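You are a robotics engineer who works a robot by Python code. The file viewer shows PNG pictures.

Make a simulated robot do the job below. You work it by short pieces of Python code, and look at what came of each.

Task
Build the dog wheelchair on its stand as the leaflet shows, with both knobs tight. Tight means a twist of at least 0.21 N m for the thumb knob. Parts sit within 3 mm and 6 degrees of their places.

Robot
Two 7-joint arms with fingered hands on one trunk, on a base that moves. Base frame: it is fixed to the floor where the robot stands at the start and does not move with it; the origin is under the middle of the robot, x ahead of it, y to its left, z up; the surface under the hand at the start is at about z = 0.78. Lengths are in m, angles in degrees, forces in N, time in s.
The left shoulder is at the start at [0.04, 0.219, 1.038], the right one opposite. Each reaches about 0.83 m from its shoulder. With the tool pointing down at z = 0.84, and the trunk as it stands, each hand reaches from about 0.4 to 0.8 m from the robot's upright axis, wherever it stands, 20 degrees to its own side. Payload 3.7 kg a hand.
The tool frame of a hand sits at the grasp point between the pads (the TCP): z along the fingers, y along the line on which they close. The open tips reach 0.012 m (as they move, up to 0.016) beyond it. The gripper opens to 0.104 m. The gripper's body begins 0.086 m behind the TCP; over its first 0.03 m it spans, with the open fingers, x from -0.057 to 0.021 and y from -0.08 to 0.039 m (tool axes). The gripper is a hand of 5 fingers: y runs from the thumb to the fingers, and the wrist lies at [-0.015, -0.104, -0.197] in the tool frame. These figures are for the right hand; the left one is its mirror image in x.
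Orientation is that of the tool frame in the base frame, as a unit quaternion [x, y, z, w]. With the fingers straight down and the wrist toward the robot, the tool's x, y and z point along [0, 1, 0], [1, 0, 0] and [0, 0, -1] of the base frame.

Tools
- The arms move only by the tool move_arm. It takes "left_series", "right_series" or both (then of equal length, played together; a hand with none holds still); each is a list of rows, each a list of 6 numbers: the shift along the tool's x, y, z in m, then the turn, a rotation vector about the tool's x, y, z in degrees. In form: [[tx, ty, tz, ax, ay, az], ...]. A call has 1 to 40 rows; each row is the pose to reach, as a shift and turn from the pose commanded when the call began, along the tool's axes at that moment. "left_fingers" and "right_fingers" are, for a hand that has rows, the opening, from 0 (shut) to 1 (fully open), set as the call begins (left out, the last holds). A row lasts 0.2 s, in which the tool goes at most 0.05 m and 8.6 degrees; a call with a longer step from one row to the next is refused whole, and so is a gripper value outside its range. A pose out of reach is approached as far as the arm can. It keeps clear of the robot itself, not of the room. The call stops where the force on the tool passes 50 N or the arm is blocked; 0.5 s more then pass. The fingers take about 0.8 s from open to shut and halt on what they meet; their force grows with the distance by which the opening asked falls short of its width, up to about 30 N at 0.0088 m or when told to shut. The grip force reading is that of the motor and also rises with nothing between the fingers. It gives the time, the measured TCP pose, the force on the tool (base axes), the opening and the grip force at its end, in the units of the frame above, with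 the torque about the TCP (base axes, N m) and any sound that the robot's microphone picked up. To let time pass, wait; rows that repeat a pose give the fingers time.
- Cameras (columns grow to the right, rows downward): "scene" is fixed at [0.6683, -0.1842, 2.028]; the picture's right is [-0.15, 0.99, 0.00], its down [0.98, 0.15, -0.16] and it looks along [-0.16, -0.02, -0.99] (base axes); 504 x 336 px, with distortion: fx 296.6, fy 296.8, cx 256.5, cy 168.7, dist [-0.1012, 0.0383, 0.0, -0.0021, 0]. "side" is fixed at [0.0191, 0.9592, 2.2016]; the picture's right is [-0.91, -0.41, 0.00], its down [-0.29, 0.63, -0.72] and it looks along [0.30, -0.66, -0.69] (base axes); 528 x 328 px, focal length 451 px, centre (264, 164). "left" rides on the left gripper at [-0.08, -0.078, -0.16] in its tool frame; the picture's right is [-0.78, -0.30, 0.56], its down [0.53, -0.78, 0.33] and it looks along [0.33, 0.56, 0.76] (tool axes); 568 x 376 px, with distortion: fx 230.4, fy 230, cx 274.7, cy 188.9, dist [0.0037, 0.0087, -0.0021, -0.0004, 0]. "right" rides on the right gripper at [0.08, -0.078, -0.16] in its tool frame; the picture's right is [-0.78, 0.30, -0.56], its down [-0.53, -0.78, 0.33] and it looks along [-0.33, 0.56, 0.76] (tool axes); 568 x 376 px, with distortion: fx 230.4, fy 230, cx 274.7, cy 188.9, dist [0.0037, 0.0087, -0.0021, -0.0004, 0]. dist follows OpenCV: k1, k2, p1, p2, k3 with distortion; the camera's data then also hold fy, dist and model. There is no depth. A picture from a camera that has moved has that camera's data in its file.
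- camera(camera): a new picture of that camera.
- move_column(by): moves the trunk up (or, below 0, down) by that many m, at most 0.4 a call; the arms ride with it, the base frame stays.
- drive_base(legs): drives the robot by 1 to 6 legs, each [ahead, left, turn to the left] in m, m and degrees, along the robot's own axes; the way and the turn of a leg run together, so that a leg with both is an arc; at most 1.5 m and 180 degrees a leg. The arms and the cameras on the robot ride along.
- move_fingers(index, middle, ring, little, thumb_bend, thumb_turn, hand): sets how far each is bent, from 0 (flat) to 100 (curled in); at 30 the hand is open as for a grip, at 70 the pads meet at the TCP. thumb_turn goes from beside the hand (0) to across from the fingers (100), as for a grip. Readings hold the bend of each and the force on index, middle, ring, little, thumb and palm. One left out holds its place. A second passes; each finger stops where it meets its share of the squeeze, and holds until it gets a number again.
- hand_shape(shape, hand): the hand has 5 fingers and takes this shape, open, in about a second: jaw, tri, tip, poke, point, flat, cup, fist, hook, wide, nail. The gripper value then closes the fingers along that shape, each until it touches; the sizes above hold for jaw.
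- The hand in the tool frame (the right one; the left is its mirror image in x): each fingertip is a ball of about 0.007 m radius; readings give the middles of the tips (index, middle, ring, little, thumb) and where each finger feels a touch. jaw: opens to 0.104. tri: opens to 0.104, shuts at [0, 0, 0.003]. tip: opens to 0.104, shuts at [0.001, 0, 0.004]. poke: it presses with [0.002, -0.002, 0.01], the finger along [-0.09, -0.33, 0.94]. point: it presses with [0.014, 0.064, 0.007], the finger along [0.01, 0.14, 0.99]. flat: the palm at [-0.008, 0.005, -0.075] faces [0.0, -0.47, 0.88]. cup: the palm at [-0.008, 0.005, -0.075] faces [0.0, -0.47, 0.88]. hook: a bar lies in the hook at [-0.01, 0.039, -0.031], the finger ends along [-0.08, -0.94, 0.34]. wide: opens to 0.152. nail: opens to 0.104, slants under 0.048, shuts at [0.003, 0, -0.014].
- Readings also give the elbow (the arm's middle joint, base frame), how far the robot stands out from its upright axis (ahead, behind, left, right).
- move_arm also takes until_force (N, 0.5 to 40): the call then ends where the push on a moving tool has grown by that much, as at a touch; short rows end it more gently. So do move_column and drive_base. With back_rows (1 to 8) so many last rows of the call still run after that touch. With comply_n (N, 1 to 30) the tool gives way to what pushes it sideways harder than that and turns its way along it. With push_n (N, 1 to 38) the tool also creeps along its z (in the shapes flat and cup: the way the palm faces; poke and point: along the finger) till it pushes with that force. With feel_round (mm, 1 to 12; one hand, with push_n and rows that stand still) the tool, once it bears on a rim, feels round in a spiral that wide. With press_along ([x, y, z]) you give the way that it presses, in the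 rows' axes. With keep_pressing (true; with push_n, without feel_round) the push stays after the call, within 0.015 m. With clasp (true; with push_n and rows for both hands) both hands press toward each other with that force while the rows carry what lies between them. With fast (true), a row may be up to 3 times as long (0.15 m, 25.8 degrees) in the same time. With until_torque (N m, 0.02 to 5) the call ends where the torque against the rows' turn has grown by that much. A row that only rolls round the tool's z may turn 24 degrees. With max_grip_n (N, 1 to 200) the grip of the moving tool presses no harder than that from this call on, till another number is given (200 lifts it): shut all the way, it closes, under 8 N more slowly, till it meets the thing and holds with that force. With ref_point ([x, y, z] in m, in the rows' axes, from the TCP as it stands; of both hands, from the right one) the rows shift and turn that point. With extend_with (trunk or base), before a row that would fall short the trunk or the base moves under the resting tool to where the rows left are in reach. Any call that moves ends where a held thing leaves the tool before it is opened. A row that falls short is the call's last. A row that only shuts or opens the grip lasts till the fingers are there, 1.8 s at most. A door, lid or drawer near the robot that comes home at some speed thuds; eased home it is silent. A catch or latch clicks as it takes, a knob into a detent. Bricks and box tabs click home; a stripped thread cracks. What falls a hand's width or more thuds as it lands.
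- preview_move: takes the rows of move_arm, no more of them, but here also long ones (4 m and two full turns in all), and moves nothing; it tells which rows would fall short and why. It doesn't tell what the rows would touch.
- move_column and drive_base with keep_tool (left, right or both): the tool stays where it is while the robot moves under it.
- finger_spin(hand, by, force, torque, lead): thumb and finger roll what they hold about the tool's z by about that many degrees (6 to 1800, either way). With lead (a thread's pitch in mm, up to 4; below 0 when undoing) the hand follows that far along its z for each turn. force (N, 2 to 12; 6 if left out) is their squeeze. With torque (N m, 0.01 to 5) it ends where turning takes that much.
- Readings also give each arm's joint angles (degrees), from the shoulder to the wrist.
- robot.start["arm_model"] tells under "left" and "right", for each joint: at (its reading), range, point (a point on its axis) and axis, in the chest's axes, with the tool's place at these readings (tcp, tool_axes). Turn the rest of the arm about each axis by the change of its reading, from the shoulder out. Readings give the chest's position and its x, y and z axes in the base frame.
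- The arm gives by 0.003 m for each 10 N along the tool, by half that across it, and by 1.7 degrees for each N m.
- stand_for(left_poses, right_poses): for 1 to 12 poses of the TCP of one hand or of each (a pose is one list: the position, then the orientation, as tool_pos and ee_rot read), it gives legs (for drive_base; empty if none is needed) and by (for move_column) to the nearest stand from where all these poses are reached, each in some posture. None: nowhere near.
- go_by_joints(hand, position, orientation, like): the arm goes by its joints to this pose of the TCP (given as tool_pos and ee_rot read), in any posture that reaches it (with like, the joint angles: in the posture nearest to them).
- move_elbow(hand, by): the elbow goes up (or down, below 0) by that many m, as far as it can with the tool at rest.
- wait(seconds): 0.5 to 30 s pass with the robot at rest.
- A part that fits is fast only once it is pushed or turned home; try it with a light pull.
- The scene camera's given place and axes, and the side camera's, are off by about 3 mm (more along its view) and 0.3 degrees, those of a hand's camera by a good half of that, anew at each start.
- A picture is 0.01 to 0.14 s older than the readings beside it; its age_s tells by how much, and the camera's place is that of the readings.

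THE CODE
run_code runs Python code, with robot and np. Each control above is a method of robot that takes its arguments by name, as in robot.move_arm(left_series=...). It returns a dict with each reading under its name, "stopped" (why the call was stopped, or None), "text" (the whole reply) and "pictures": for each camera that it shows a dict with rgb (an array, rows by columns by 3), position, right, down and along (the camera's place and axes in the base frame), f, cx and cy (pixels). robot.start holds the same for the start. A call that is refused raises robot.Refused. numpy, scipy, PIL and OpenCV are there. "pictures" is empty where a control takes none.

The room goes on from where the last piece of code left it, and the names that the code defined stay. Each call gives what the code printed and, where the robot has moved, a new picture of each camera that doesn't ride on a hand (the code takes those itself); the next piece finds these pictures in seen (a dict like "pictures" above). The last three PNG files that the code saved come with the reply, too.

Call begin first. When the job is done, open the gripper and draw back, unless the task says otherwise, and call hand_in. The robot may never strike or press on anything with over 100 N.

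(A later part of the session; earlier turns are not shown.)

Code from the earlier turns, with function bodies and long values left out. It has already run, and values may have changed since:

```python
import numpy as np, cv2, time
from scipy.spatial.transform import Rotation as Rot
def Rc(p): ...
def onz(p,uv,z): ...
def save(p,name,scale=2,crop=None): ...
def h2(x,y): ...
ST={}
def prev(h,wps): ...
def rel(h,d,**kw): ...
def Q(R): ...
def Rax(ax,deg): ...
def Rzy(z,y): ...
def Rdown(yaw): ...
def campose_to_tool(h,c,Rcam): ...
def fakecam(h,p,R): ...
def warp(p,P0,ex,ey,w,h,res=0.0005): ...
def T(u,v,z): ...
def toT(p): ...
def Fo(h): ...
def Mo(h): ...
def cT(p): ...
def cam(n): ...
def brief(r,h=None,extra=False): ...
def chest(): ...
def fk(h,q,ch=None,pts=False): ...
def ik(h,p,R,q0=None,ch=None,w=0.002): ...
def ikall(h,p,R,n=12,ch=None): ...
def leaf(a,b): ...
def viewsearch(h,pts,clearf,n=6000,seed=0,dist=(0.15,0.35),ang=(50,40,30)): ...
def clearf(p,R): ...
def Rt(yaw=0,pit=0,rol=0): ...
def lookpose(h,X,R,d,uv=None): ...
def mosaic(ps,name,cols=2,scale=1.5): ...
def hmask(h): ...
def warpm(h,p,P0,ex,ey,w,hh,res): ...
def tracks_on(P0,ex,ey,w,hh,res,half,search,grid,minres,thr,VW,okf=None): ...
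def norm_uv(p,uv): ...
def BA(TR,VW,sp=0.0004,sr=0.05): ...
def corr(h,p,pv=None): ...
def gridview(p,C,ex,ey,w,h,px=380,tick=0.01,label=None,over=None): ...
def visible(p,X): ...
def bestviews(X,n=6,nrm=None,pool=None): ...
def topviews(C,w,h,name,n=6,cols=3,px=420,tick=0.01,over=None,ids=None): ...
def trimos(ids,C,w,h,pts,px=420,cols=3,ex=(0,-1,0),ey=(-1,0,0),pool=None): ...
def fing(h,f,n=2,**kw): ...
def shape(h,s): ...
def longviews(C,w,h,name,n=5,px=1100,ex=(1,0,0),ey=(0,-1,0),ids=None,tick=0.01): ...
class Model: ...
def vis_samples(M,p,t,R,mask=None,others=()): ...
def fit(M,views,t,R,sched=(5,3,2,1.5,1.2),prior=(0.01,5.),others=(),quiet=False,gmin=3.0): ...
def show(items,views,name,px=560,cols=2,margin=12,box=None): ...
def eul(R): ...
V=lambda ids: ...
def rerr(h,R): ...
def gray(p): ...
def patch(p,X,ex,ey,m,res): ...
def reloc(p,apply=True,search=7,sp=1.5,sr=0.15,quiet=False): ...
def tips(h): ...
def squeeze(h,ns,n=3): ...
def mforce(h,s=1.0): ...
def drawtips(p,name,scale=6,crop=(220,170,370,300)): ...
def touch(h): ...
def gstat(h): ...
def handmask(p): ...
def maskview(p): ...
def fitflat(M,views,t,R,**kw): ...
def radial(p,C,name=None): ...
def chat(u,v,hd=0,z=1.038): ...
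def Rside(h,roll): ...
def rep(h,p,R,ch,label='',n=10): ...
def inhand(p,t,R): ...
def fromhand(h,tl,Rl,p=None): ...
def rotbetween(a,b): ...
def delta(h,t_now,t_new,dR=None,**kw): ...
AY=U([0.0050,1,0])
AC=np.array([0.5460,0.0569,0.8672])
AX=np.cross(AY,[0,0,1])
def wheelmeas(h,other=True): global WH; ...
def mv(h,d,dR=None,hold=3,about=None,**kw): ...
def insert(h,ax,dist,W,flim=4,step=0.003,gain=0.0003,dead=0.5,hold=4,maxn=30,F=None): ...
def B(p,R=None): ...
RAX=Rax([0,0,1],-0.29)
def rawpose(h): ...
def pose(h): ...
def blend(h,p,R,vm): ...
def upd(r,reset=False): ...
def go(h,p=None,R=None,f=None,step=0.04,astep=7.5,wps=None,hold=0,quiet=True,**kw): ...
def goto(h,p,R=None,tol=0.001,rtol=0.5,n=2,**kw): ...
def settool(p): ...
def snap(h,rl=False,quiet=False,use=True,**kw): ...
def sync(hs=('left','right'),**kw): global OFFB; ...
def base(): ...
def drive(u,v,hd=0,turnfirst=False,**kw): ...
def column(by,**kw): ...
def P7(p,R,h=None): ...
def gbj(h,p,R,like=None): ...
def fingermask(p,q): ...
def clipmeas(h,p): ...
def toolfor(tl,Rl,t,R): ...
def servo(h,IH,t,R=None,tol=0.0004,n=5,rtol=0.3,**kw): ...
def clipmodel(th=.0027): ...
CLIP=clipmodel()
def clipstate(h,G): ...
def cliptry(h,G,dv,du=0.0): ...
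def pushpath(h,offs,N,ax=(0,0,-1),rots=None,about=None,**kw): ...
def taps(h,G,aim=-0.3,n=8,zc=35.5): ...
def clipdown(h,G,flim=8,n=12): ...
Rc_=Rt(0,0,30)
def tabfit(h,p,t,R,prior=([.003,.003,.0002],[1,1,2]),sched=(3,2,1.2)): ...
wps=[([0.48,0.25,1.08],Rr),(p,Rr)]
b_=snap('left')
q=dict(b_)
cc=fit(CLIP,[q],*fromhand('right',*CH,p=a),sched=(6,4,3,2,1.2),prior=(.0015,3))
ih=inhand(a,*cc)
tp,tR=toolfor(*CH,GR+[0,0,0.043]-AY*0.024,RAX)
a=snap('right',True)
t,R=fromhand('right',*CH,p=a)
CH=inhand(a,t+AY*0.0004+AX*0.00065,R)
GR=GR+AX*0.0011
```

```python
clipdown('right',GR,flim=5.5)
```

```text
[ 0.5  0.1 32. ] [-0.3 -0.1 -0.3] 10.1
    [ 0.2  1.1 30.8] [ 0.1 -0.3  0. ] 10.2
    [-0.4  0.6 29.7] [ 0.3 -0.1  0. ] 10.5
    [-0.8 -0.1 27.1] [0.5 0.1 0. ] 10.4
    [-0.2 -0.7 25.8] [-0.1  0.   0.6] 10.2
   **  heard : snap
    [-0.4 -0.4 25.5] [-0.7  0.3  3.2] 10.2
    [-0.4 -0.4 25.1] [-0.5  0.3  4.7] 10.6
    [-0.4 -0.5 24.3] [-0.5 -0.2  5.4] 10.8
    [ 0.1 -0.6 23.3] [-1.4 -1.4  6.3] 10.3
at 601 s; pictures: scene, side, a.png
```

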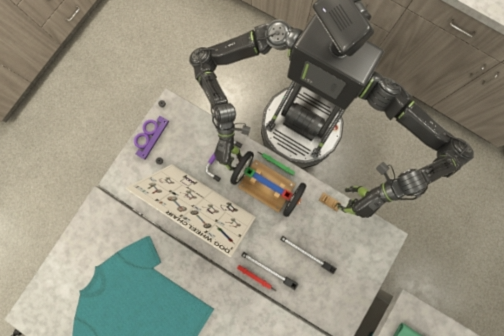

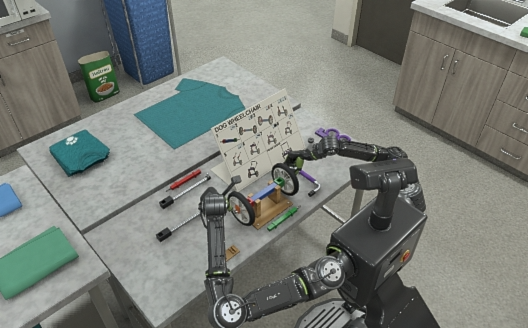

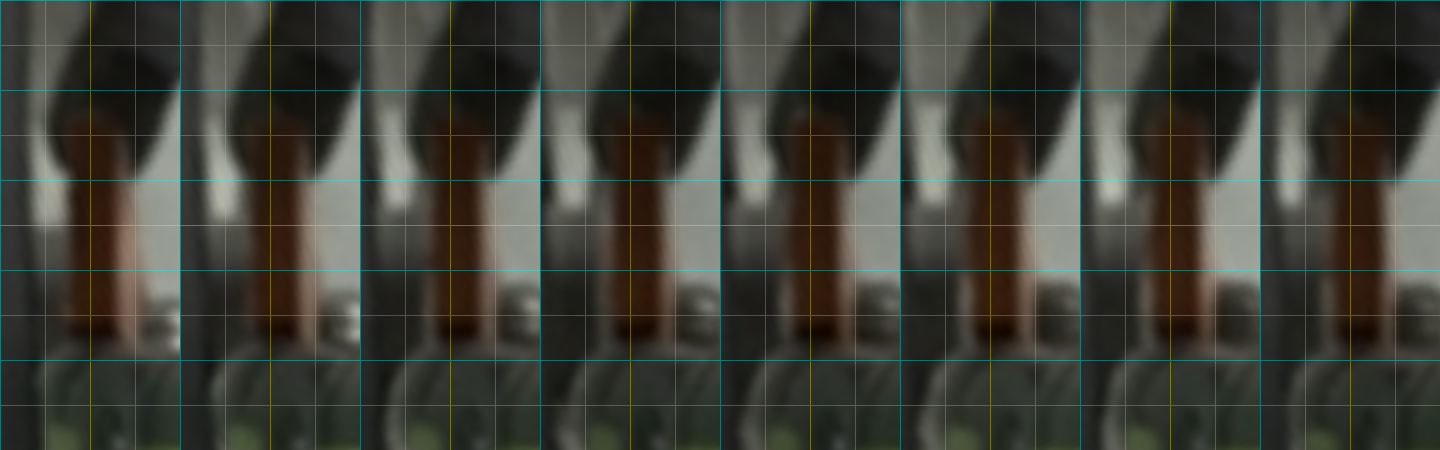

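```python
for i in range(8):
    F=mv('right',[0,0,0.0015],hold=3);p,d=clipstate('right',GR);print(d.round(1),F.round(1))
    if F[2]<0.3: break
for i in range(8):
    F=mv('right',-AY*0.0012+np.clip(F*[1,0,1]*0.0003,-.0005,.0005),hold=3);p,d=clipstate('right',GR);print(d.round(1),F.round(1))
    if d[1]<-3.3 or F[1]>6: break
fing('right',0.4,4);gstat('right')
mv('right',-AY*0.035+[0,0,0.01],step=0.008,hold=1)
a=snap('right',True);save(a,'a.png',5,(130,130,310,290))
```

```text
[ 0.1 -0.6 23.6] [-0.8 -0.8  5. ]
[-0.1 -0.2 25.1] [0.5 0.4 4.3]
[ 0.3  0.  25.4] [-1.  -0.6  2.4]
[ 0.2 -0.  25.7] [-0.4  0.   1.4]
[-0.1  0.4 26.2] [ 0.3 -0.9 -0.8]
[-0.4 -0.4 26. ] [-0.5  0.5 -0.9]
   **  heard : pop
[-0.5 -2.  25.8] [ 0.4  1.3 -0.1]
[-0.7 -2.9 26. ] [ 0.7  1.9 -0.7]
[-0.9 -3.9 25.8] [ 0.9  2.3 -0.1]
right t 610.5 z 0.8846 gap 0.0399 ff [0.0, 0.0, 0.1, 0.0, 0.1] tips [[-1, 28, 4], [-9, -4, -46], [0, -29, 3]] touch None F [-0.8 -0.1 -0.5] M [ 0.04 -0.02 -0.01] 
reloc right n 157 med 0.09 dx [-0.21  0.37  0.78 -0.02  0.02  0.07]
at 612 s; pictures: scene, side, a.png
```

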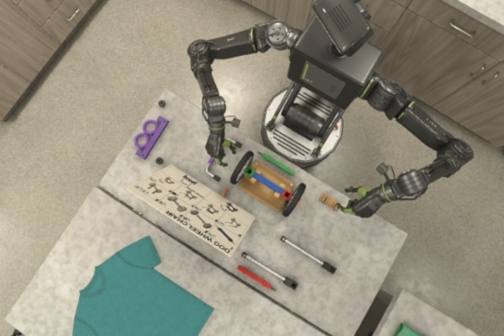

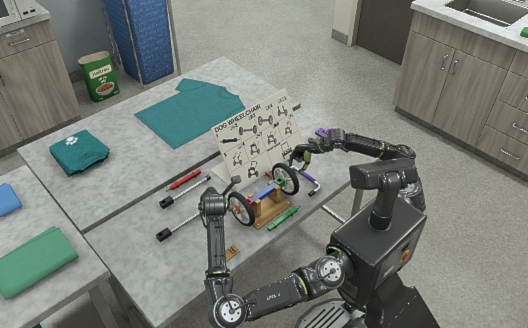

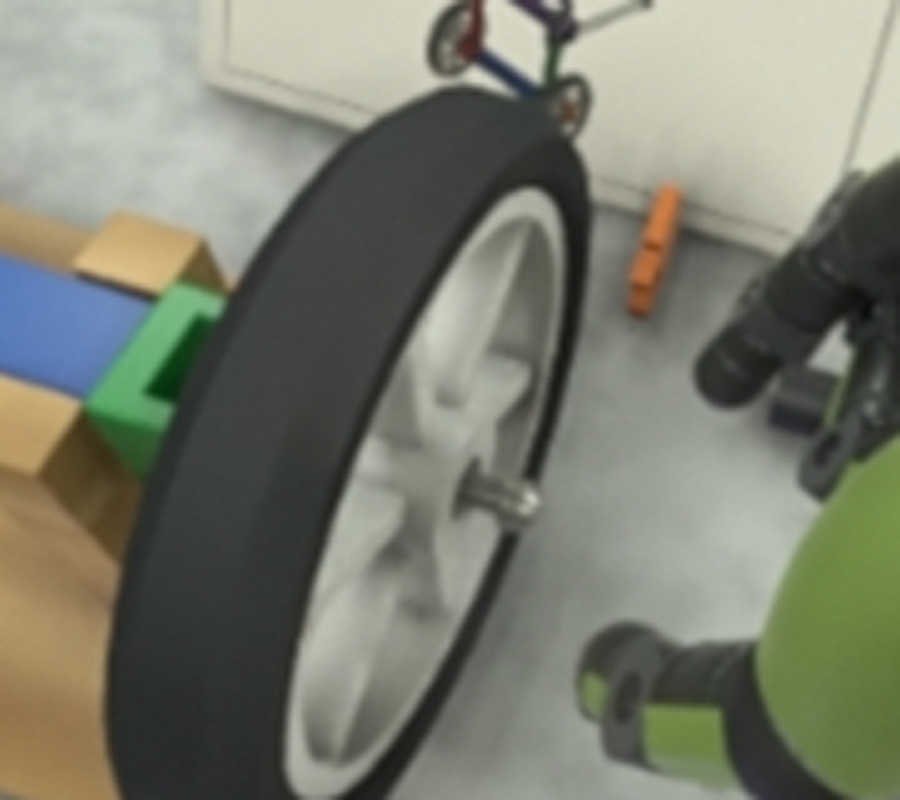

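```python
HEARD=[]
_upd=upd
def upd(r,reset=False):
    if r.get('heard'): HEARD.append((r['t'],r['heard']))
    return _upd(r,reset)
v1=a
goto('right',[0.60,-0.17,0.90],Rt(0,-5,15));v2=snap('right',True)
goto('right',[0.60,-0.20,0.87],Rt(20,0,45));v3=snap('right',True)
l1_=snap('left',True)
X0=onz(v1,(130+650/5,130+250/5),0.80);print(X0)
mosaic([gridview(x,[X0[0],X0[1],0.804],[0,-1,0],[-1,0,0],0.08,0.08,480,0.01) for x in(v1,v2,v3)],'a.png',3,1)
mosaic([v3,l1_],'b.png',2,1.2)
```

```text
right at [ 0.6004 -0.1703  0.8997] err [ 0.4 -0.3 -0.3] [-0.1 -0.1 -0. ] F [ 0.3  0.  -0.4] gap 0.04 q [74, 46, -54, 94, 67, -81, 46]
reloc right n 145 med 0.09 dx [ 0.49 -0.36 -0.72  0.14 -0.02 -0.03]
right at [ 0.5999 -0.2005  0.8698] err [-0.1 -0.5 -0.2] [0.  0.2 0. ] F [-0.5  0.1 -0.1] gap 0.04 q [59, 48, -41, 71, 106, -71, 5]
reloc right n 129 med 0.09 dx [ 0.37 -1.8   0.43  0.05  0.01 -0.04]
reloc left n 162 med 0.11 dx [-0.77 -0.16  0.17  0.01  0.01  0.11]
[ 0.657  -0.0775  0.8   ]
at 616 s; pictures: scene, side, a.png, b.png
```

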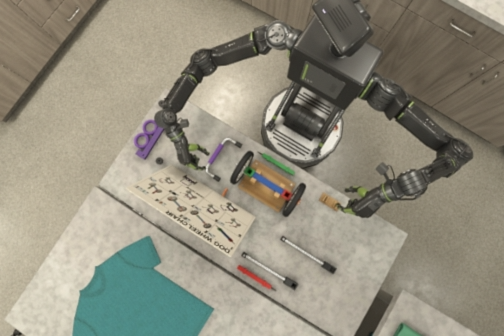

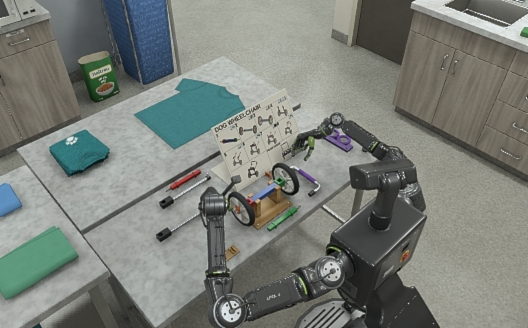

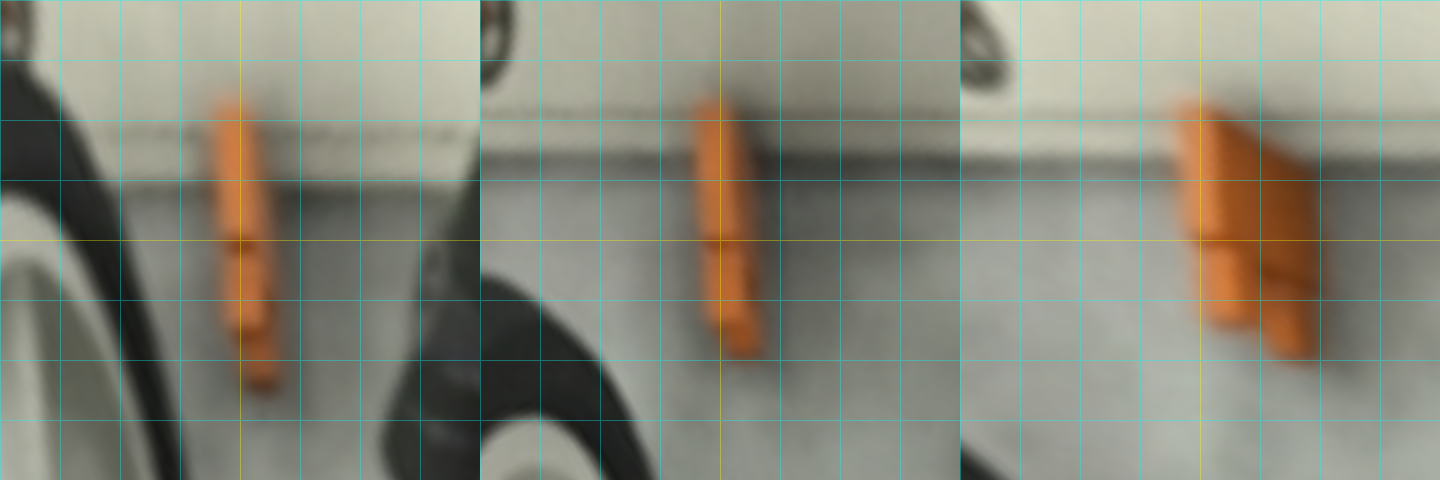

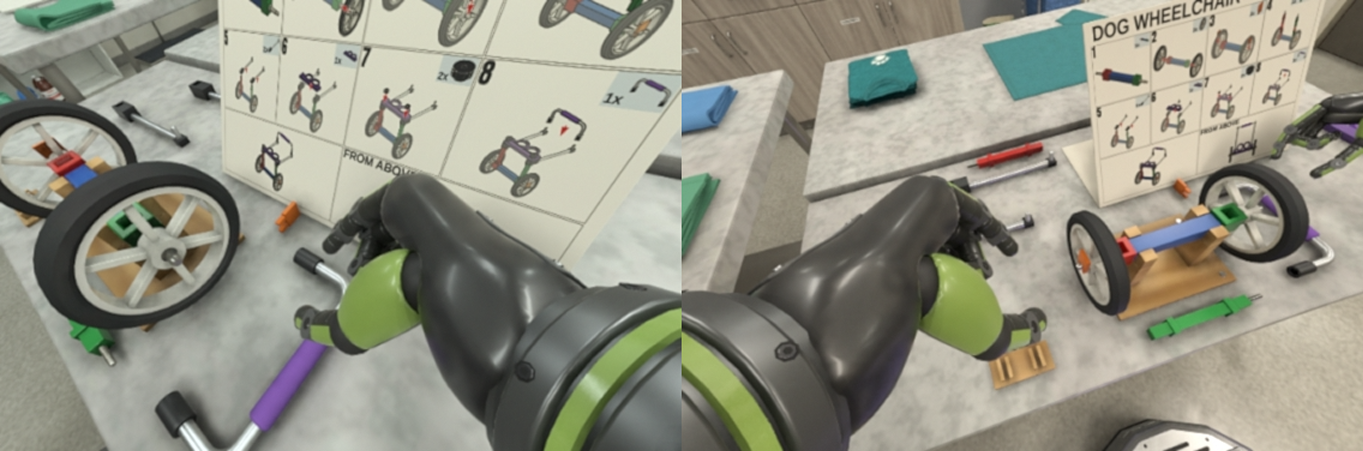

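```python
R0=Rax([0,0,1],3)@Rzy([1,0,0],[0,1,0])
fc=fit(CLIP,[v1,v2,v3],[0.679,-0.0755,0.792],R0,sched=(4,3,2,1.2),prior=([.003,.003,.0005],[2,1,4]));print(fc[1].round(3))
show([(CLIP,*fc)],[v1,v2,v3],'a.png',px=450,cols=3)
for pit in(60,78,90):
    R=Rax([0,-1,0],pit)@Rdown(90)
    for ch in(chat(-0.1,0.45),chat(-0.1,0.6),chat(-0.1,0.45,0,0.95),chat(0.0,0.2,30)):
        rep('right',[0.467,0.343,0.81],R,ch,(pit,ch[0].tolist()),n=8)
rep('right',[0.655,-0.077,0.80],Rdown(93),chat(0.1,0.0),'pick')
rep('right',[0.655,-0.077,0.80],Rdown(93),chat(0.05,-0.05,20),'pick')
```

```text
fit n 275 med 0.22 inl 0.83 t [ 0.6802 -0.0752  0.7912] d [ 1.22  0.27 -0.79  1.39  0.68  1.15] sd [0.16 0.15 0.26 0.4  0.49 0.32]
[[-0.012 -0.072  0.997]
 [ 0.024  0.997  0.072]
 [-1.     0.025 -0.01 ]]
(60, [-0.1, 0.45, 1.038]) right [(34, [37, 40, -43, 110, 46, -41, -61], 'elb', [0.1, 0.04, 0.85]), (30, [31, 34, -34, 110, -134, 47, 111], 'elb', [0.09, 0.06, 0.82])]
(60, [-0.1, 0.6, 1.038]) right [(41, [23, 51, -20, 103, -99, 42, 83], 'elb', [0.03, 0.14, 0.86]), (41, [46, 67, -58, 103, 95, -21, -95], 'elb', [0.05, 0.1, 0.95])]
(60, [-0.1, 0.45, 0.95]) right [(30, [37, 25, -21, 114, -132, 67, 109], 'elb', [0.13, 0.11, 0.73]), (30, [49, 41, -42, 114, 52, -51, -56], 'elb', [0.13, 0.03, 0.8])]
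(60, [0.0, 0.2, 1.038]) right [(13, [2, -9, -18, 131, -11, -69, -72], 'elb', [0.14, 0.09, 0.73])]
(78, [-0.1, 0.45, 1.038]) right [(33, [22, 34, -34, 111, 35, -26, -76], 'elb', [0.05, 0.06, 0.8]), (31, [12, 14, -13, 111, -133, 42, 73], 'elb', [0.02, 0.16, 0.74])]
(78, [-0.1, 0.6, 1.038]) right [(40, [12, 49, -17, 104, -87, 24, 55], 'elb', [0.0, 0.14, 0.84]), (36, [47, 69, -70, 104, -128, -7, 116], 'elb', [0.04, 0.09, 0.95])]
(78, [-0.1, 0.45, 0.95]) right [(26, [37, 42, -41, 118, 32, -35, -57], 'elb', [0.1, 0.03, 0.77]), (25, [24, 21, -17, 118, -139, 51, 92], 'elb', [0.08, 0.12, 0.69])]
(78, [0.0, 0.2, 1.038]) right [(16, [-2, 6, -30, 128, -29, -49, -55], 'elb', [0.16, 0.01, 0.72])]
(90, [-0.1, 0.45, 1.038]) right [(37, [12, 24, -23, 107, -126, 19, 66], 'elb', [0.02, 0.11, 0.76]), (37, [25, 40, -46, 107, -18, -10, -27], 'elb', [0.06, 0.04, 0.82])]
(90, [-0.1, 0.6, 1.038]) right [(43, [5, 36, -6, 101, -73, 28, 23], 'elb', [-0.02, 0.19, 0.79]), (28, [29, 64, -53, 101, -136, -16, 108], 'elb', [0.02, 0.1, 0.91])]
(90, [-0.1, 0.45, 0.95]) right [(27, [16, 15, -12, 117, -134, 40, 71], 'elb', [0.04, 0.16, 0.66]), (27, [22, 31, -26, 117, 35, -28, -84], 'elb', [0.06, 0.08, 0.7])]
(90, [0.0, 0.2, 1.038]) right [(21, [-6, 8, -31, 123, -46, -35, -46], 'elb', [0.14, -0.01, 0.72])]
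pick right [(42, [87, 26, -93, 63, 122, -66, -64], 'elb', [0.43, -0.34, 1.02]), (34, [71, 23, -60, 63, -84, 81, 121], 'elb', [0.42, -0.32, 0.95])]
pick right [(41, [88, 47, -95, 71, 123, -61, -59], 'elb', [0.45, -0.37, 1.03]), (31, [60, 39, -43, 71, -92, 84, 127], 'elb', [0.44, -0.34, 0.93])]
at 616 s; pictures: a.png
```

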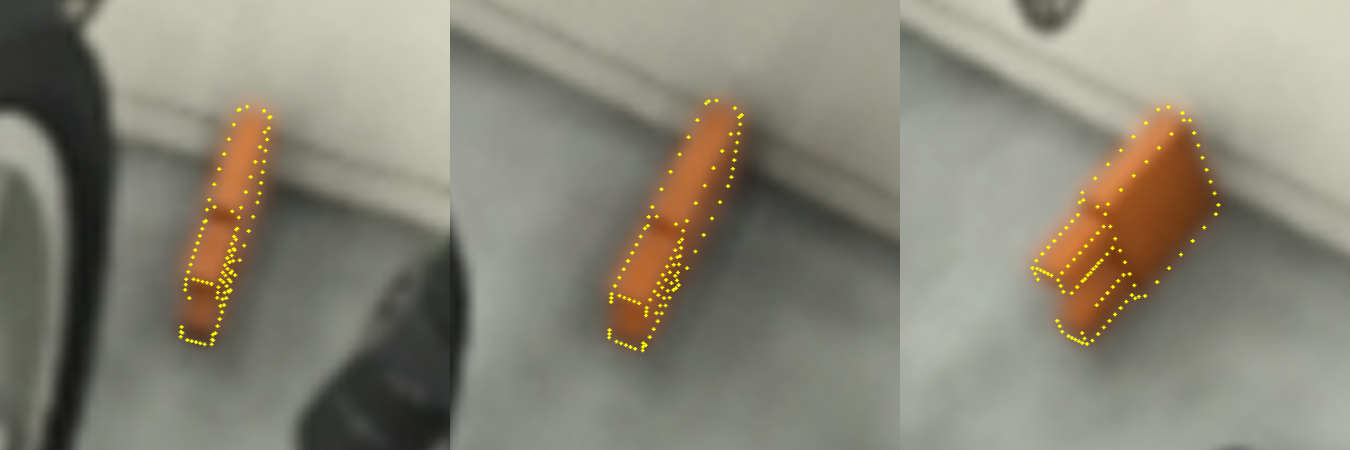

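```python
go('right',wps=[([0.56,-0.22,0.95],None),([0.52,-0.15,1.02],Rdown(30))])
go('left',[0.42,0.28,1.05],Rt(-20,0,-40))
drive(0.10,0.0)
Rp=Rax([0,-1,0],10)@Rdown(94)
pinch=fc[0]+fc[1]@[0,0,-0.015];pinch[2]=0.7925;tcp=pinch-Rp@[0,-0.0005,0.0035];print(tcp)
fing('right',0.25,3)
wps=[(tcp+[0,0,0.21],Rp),(tcp+[0,0,0.09],Rp)]
r=prev('right',wps+[(tcp,Rp)])
go('right',wps=wps,hold=1)
goto('left',[0.60,0.20,1.0],Rt(-25,0,-45))
pa,pb=sync();mosaic([pa,pb],'a.png',2,1.25)
```

```text
base [ 0.1006  0.002  -0.3   ] 
[ 0.6646 -0.0758  0.7959]
every row is in reach
right fingertips at the last pose, as now bent (base frame): [[0.591, -0.307, 0.792], [0.582, -0.329, 0.844], [0.596, -0.336, 0.854], [0.605, -0.34, 0.863], [0.578, -0.346, 0.793]]
left at [0.6001 0.1997 0.9998] err [ 0.1 -0.3 -0.2] [0.  0.  0.1] F [ 1.  -1.4  0.1] gap 0.0409 q [102, 62, -88, 89, 133, -61, 12]
reloc left n 118 med 0.11 dx [-1.49  0.07  0.29  0.01  0.    0.04]
reloc right n 49 med 0.19 dx [-0.42 -0.35 -0.21  0.01 -0.08 -0.04]
OFFB [-0.3  0.1  0.2]
at 627 s; pictures: scene, side, a.png
```

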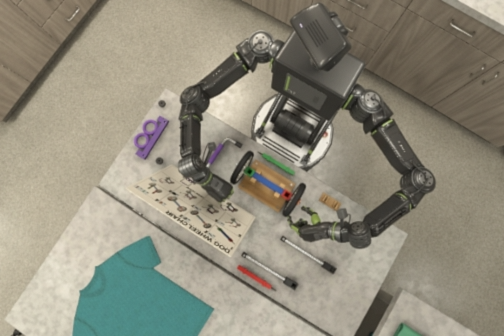

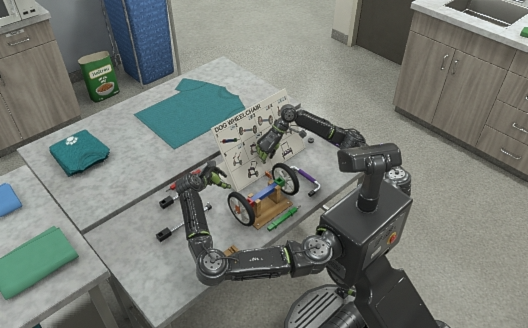

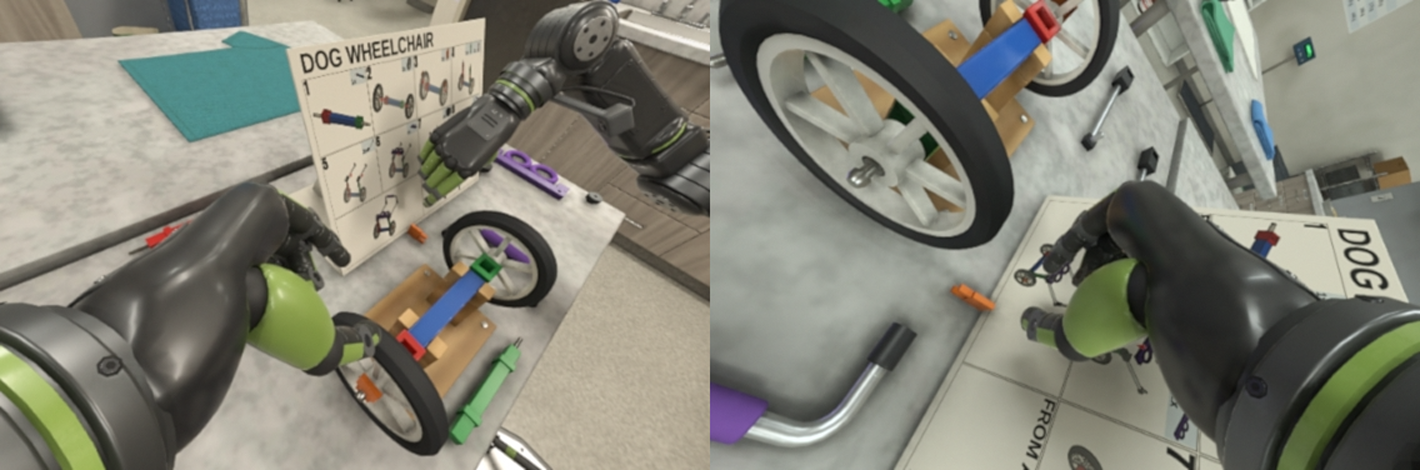

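```python
import inspect
pl=snap('left'); pr=snap('right')
print(pose('right')[0], eul(pose('right')[1]))
print(pose('left')[0], eul(pose('left')[1]))
from PIL import Image
Image.fromarray(pl['rgb']).resize((1136,752),Image.LANCZOS).save('l.png')
Image.fromarray(pr['rgb']).resize((1136,752),Image.LANCZOS).save('r.png')
```

```text
[ 0.6659 -0.0741  0.8867] [-175.97   10.03 -179.  ]
[0.5992 0.1993 0.9989] [  65.25   45.03 -179.85]
at 627 s; pictures: l.png, r.png
```

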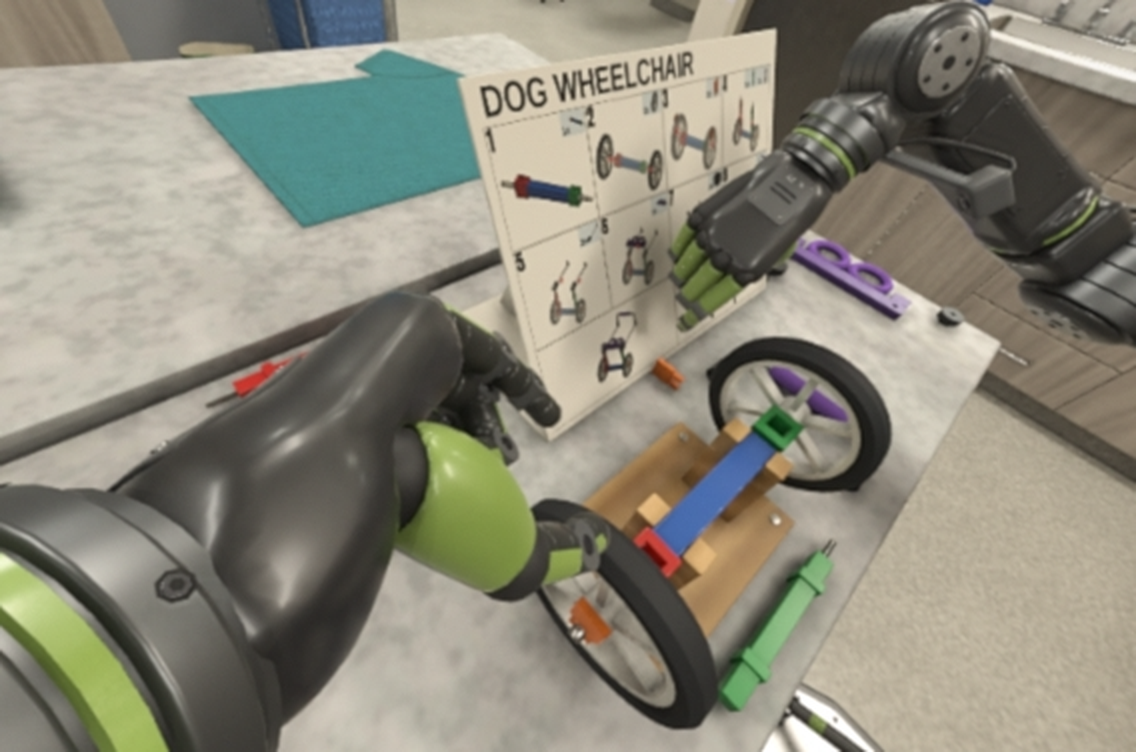

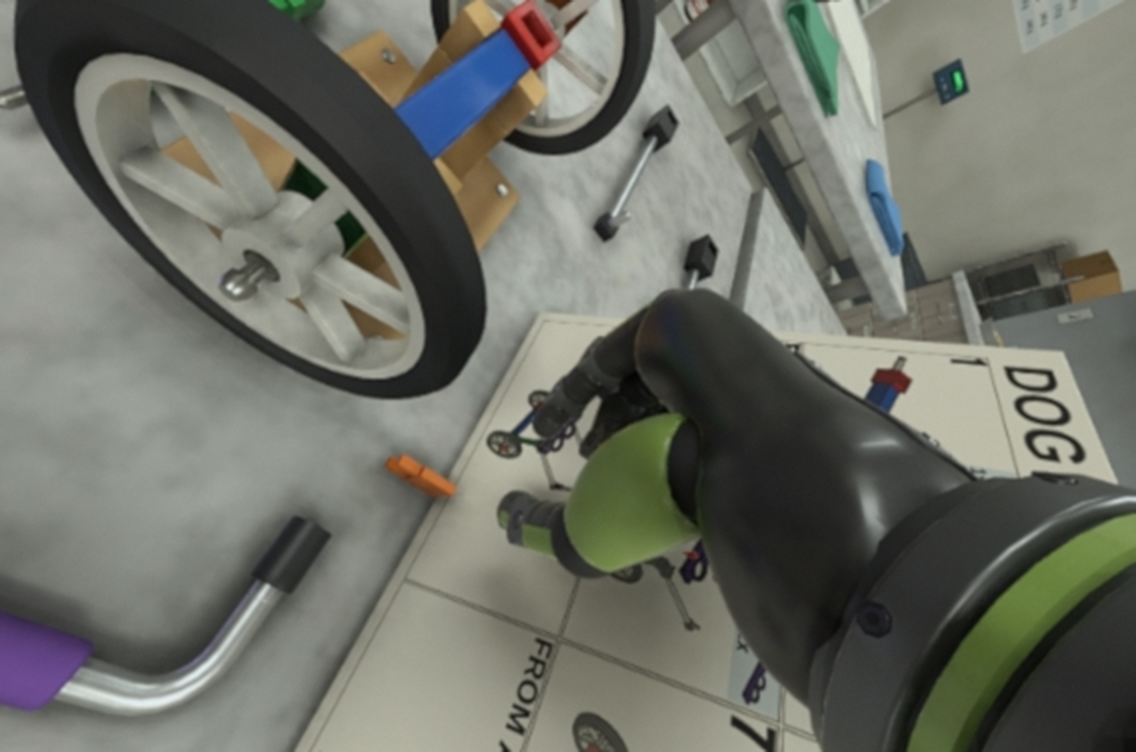

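```python
h='right'
r=go(h,tcp+[0,0,0.04],Rp,step=0.008,until_force=2.5,hold=2)
print(pose(h)[0],Fo(h))
pl=snap('left'); pr=snap('right',True)
print(pr['tips'])
a=gridview(pr,tcp+[0,0,0.01],np.array([0,-1,0.]),np.array([-1,0,0.]),0.12,0.12,500,0.01)
save(pl,'l.png',3,crop=(250,90,460,260)); save(pr,'r.png',3,crop=(130,130,360,320))
```

```text
[ 0.6639 -0.0758  0.8356] [ 0.2381 -1.0924  0.1   ]
reloc right n 16 med 0.26 dx [ 1.53 -0.01  0.17  0.03  0.01  0.01]
[[ 0.0005  0.0201  0.0034]
 [-0.009  -0.0038 -0.0465]
 [-0.0249 -0.0058 -0.0551]
 [-0.0362 -0.0081 -0.0621]
 [ 0.0002 -0.0213  0.0026]]
at 629 s; pictures: scene, side, l.png, r.png
```

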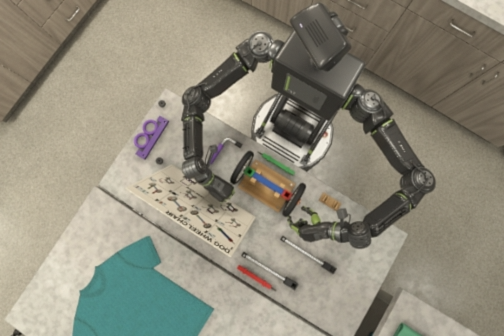

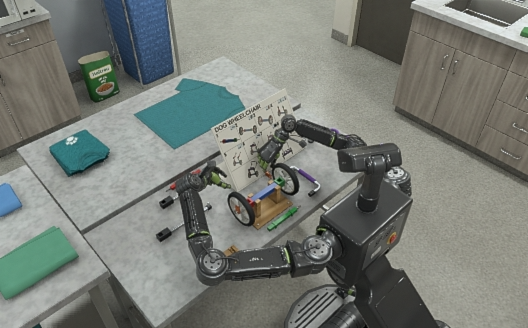

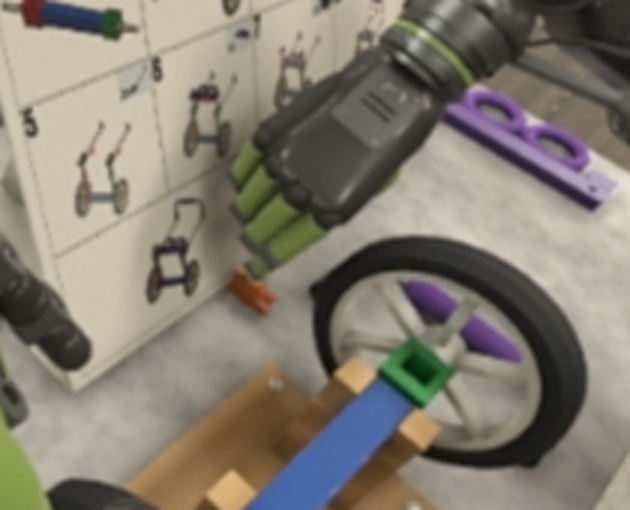

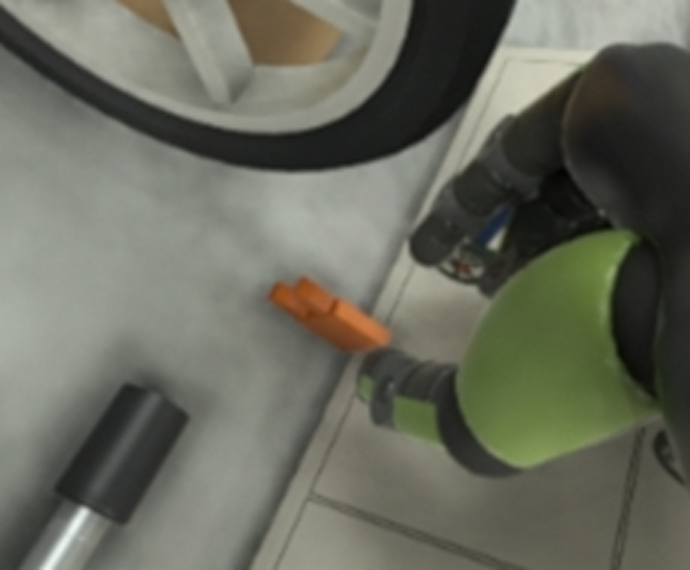

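```python
print(mforce(h,0.6))
r=go(h,tcp+[0,0,0.015],Rp,step=0.005,until_force=2.0,hold=3)
print(pose(h)[0],Fo(h),r.get('right_mean force'),ST['right_finger forces'])
pl=snap('left'); pr=snap('right',True)
print(pr['tool'][0] if isinstance(pr['tool'],tuple) else pr['tool'])
save(pl,'l.png',3,crop=(250,90,460,260)); save(pr,'r.png',3,crop=(130,130,360,320))
```

```text
[0.0515 0.0323 0.24  ]
[ 0.6644 -0.0761  0.8112] [0.3463 0.4691 0.5   ] [0.22, 0.23, -0.28] [0.1, 0.1, 0.0, 0.0, 0.0, 0.0]
reloc right n 16 med 0.19 dx [ 1.32 -0.41  0.08  0.01 -0.   -0.04]
[ 0.6632 -0.0765  0.8118]
at 632 s; pictures: scene, side, l.png, r.png
```

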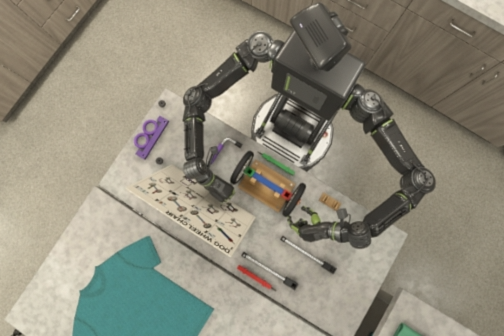

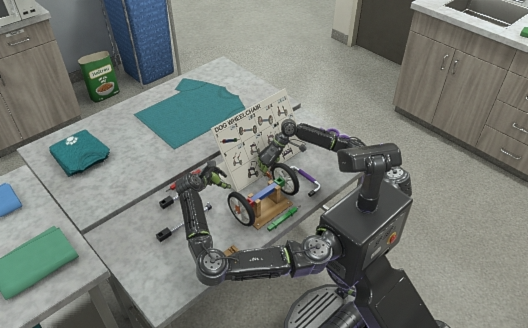

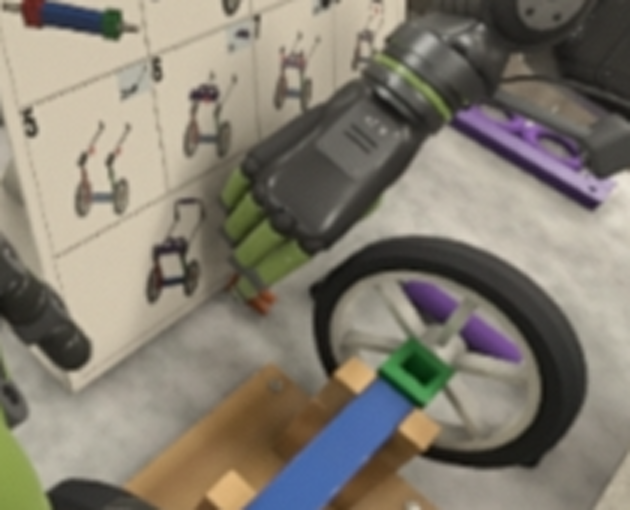

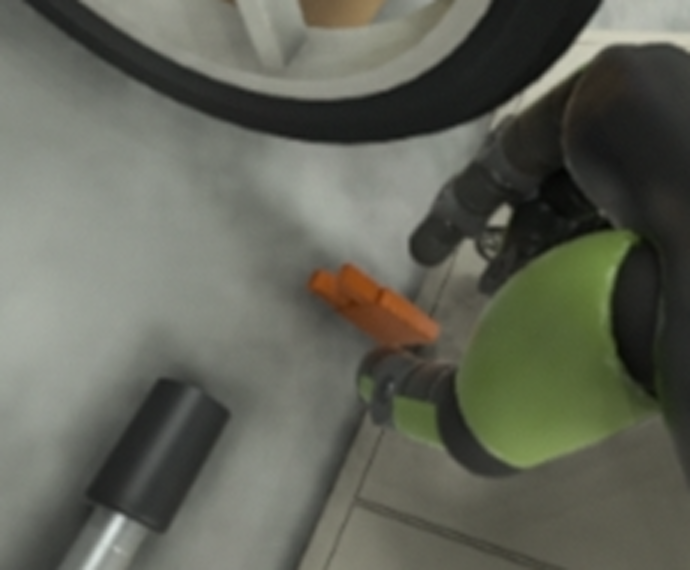

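```python
p0,R0=pose(h)
r=go(h,tcp+[0.001,0.0005,0.0],Rp,step=0.004,until_force=2.0,hold=3)
print(pose(h)[0],Fo(h),r.get('right_mean force'),ST['right_finger forces'])
pl=snap('left'); pr=snap('right',True)
print(pr['tool'][0])
show([(CLIP,fc[0],fc[1])],[pr],'a.png',700)
save(pl,'l.png',3,crop=(250,90,460,260)); save(pr,'r.png',3,crop=(130,130,360,320))
```

```text
[ 0.6657 -0.0753  0.7958] [ 0.8    -0.1003 -0.1   ] [0.17, 0.07, 0.03] [0.0, 0.1, 0.1, 0.1, 0.0, 0.0]
reloc right n 19 med 0.21 dx [ 1.24 -0.45 -1.12 -0.01  0.01 -0.05]
[ 0.6643 -0.0761  0.7956]
at 633 s; pictures: scene, side, a.png, l.png, r.png
```

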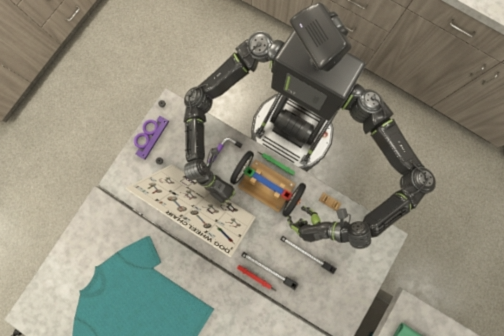

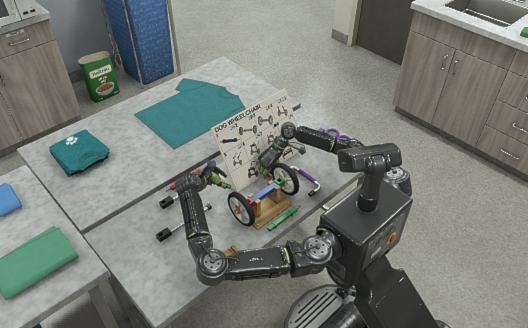

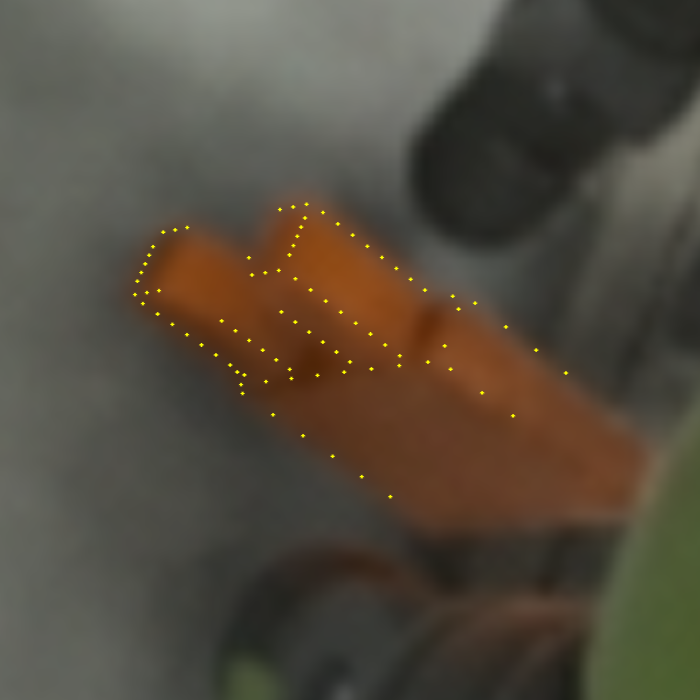

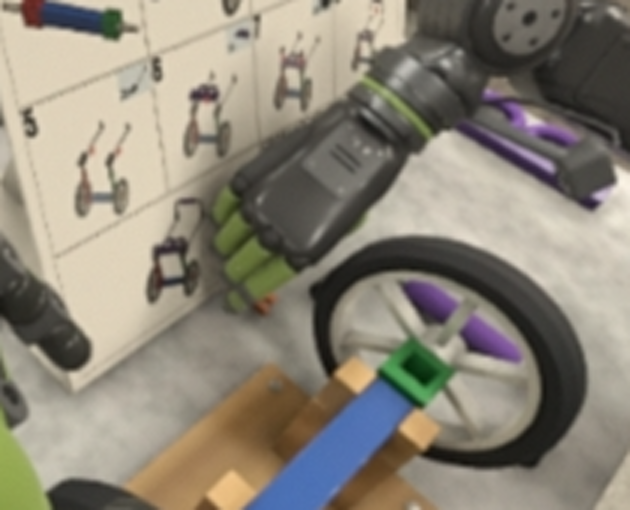

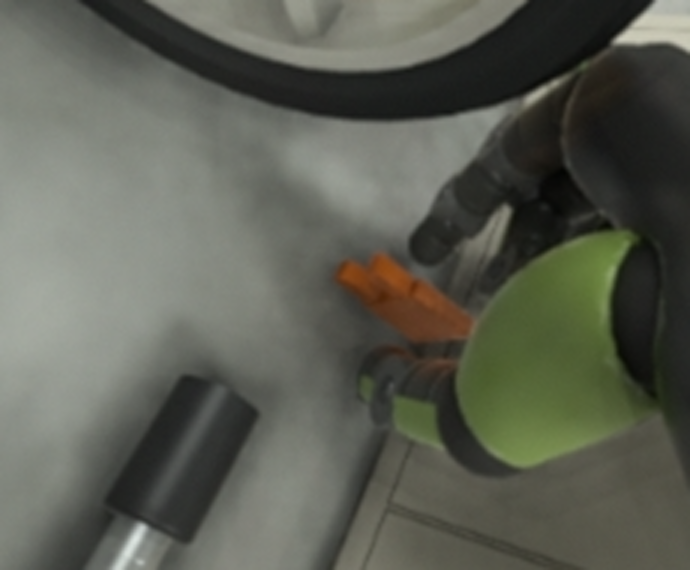

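```python
r=fing(h,0.12,n=2)
squeeze(h,[3,5])
pr=snap('right',True);print(pr['tips'],Fo(h))
pl=snap('left')
save(pl,'l.png',3,crop=(250,90,460,260)); save(pr,'r.png',5,crop=(200,180,330,280))
```

```text
right t 636.2 z 0.7957 gap 0.0037 ff [2.8, 0.1, 0.0, 0.1, 2.8] tips [[1, 7, 4], [-8, -4, -52], [0, -10, 3]] touch [[1.3, 1.6, 3.9], [-0.3, -4.5, 2.2]] F [ 0.5  0.6 -0.4] M [ 0.   -0.01 -0.01] 
right t 637.0 z 0.7957 gap 0.0029 ff [4.4, 0.0, 0.1, 0.0, 4.5] tips [[1, 7, 4], [-8, -2, -55], [0, -10, 3]] touch [[1.4, 2.0, 3.5], [-0.2, -3.7, 3.3]] F [-0.3  0.6 -0.1] M [ 0.02 -0.   -0.01] 
reloc right n 19 med 0.2 dx [ 1.29 -0.51 -1.11 -0.02  0.01 -0.05]
[[ 0.0007  0.0072  0.004 ]
 [-0.0077 -0.0025 -0.0554]
 [-0.0249 -0.005  -0.063 ]
 [-0.0363 -0.0062 -0.0668]
 [-0.0002 -0.0105  0.0032]] [-0.269   0.6462 -0.1   ]
at 637 s; pictures: scene, side, l.png, r.png
```

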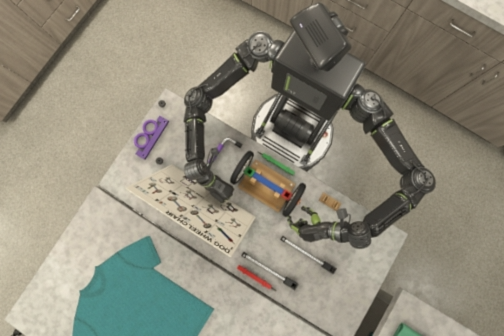

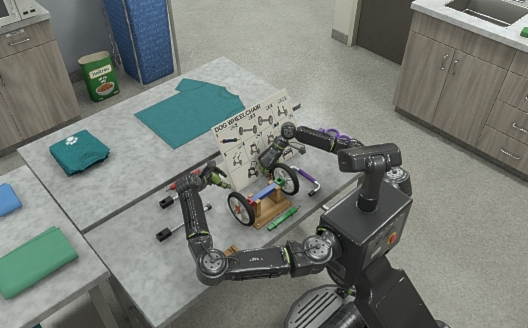

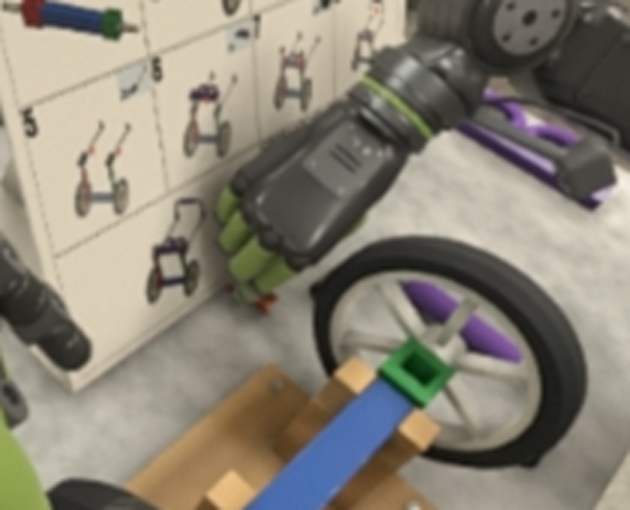

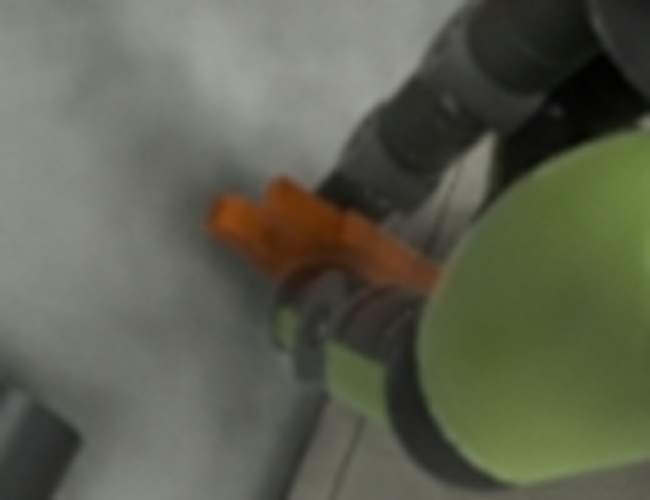

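```python
squeeze(h,[7])
p0,R0=pose(h)
r=go(h,p0+[-0.0005,0,0.02],R0,step=0.004,hold=1); gstat(h)
pr0=snap('right',True)
r=go(h,p0+[0.0,0,0.16],R0,step=0.015,hold=1,until_force=4); gstat(h)
pr=snap('right',True)
pl=snap('left')
save(pl,'l.png',2); save(pr,'r.png',5,crop=(200,180,330,280))
```

```text
right t 637.7 z 0.7957 gap 0.0023 ff [6.2, 0.1, 0.0, 0.1, 6.2] tips [[2, 8, 4], [-8, -3, -59], [0, -8, 3]] touch [[1.6, 1.8, 3.9], [0.7, -3.6, 2.9]] F [ 0.4  0.4 -0.3] M [-0.01  0.02 -0.01] 
right t 639.2 z 0.8157 gap 0.0023 ff [6.2, 0.1, 0.0, 0.0, 6.1] tips [[2, 8, 4], [-8, -3, -59], [0, -8, 3]] touch [[2.2, 1.9, 4.5], [1.3, -4.4, 3.4]] F [-0.4  0.3 -0.1] M [-0.03  0.02  0.  ] 
reloc right n 17 med 0.31 dx [ 1.42  0.17 -0.18  0.02 -0.02 -0.  ]
right t 645.2 z 0.9557 gap 0.0024 ff [6.2, 0.0, 0.0, 0.0, 6.2] tips [[2, 8, 4], [-8, -3, -59], [1, -9, 3]] touch [[1.8, 1.4, 4.2], [1.7, -4.7, 3.0]] F [0.7 0.2 0.6] M [0.   0.02 0.02] 
reloc right n 73 med 0.17 dx [ 1.94  0.09 -0.68  0.02 -0.04  0.02]
at 645 s; pictures: scene, side, l.png, r.png
```

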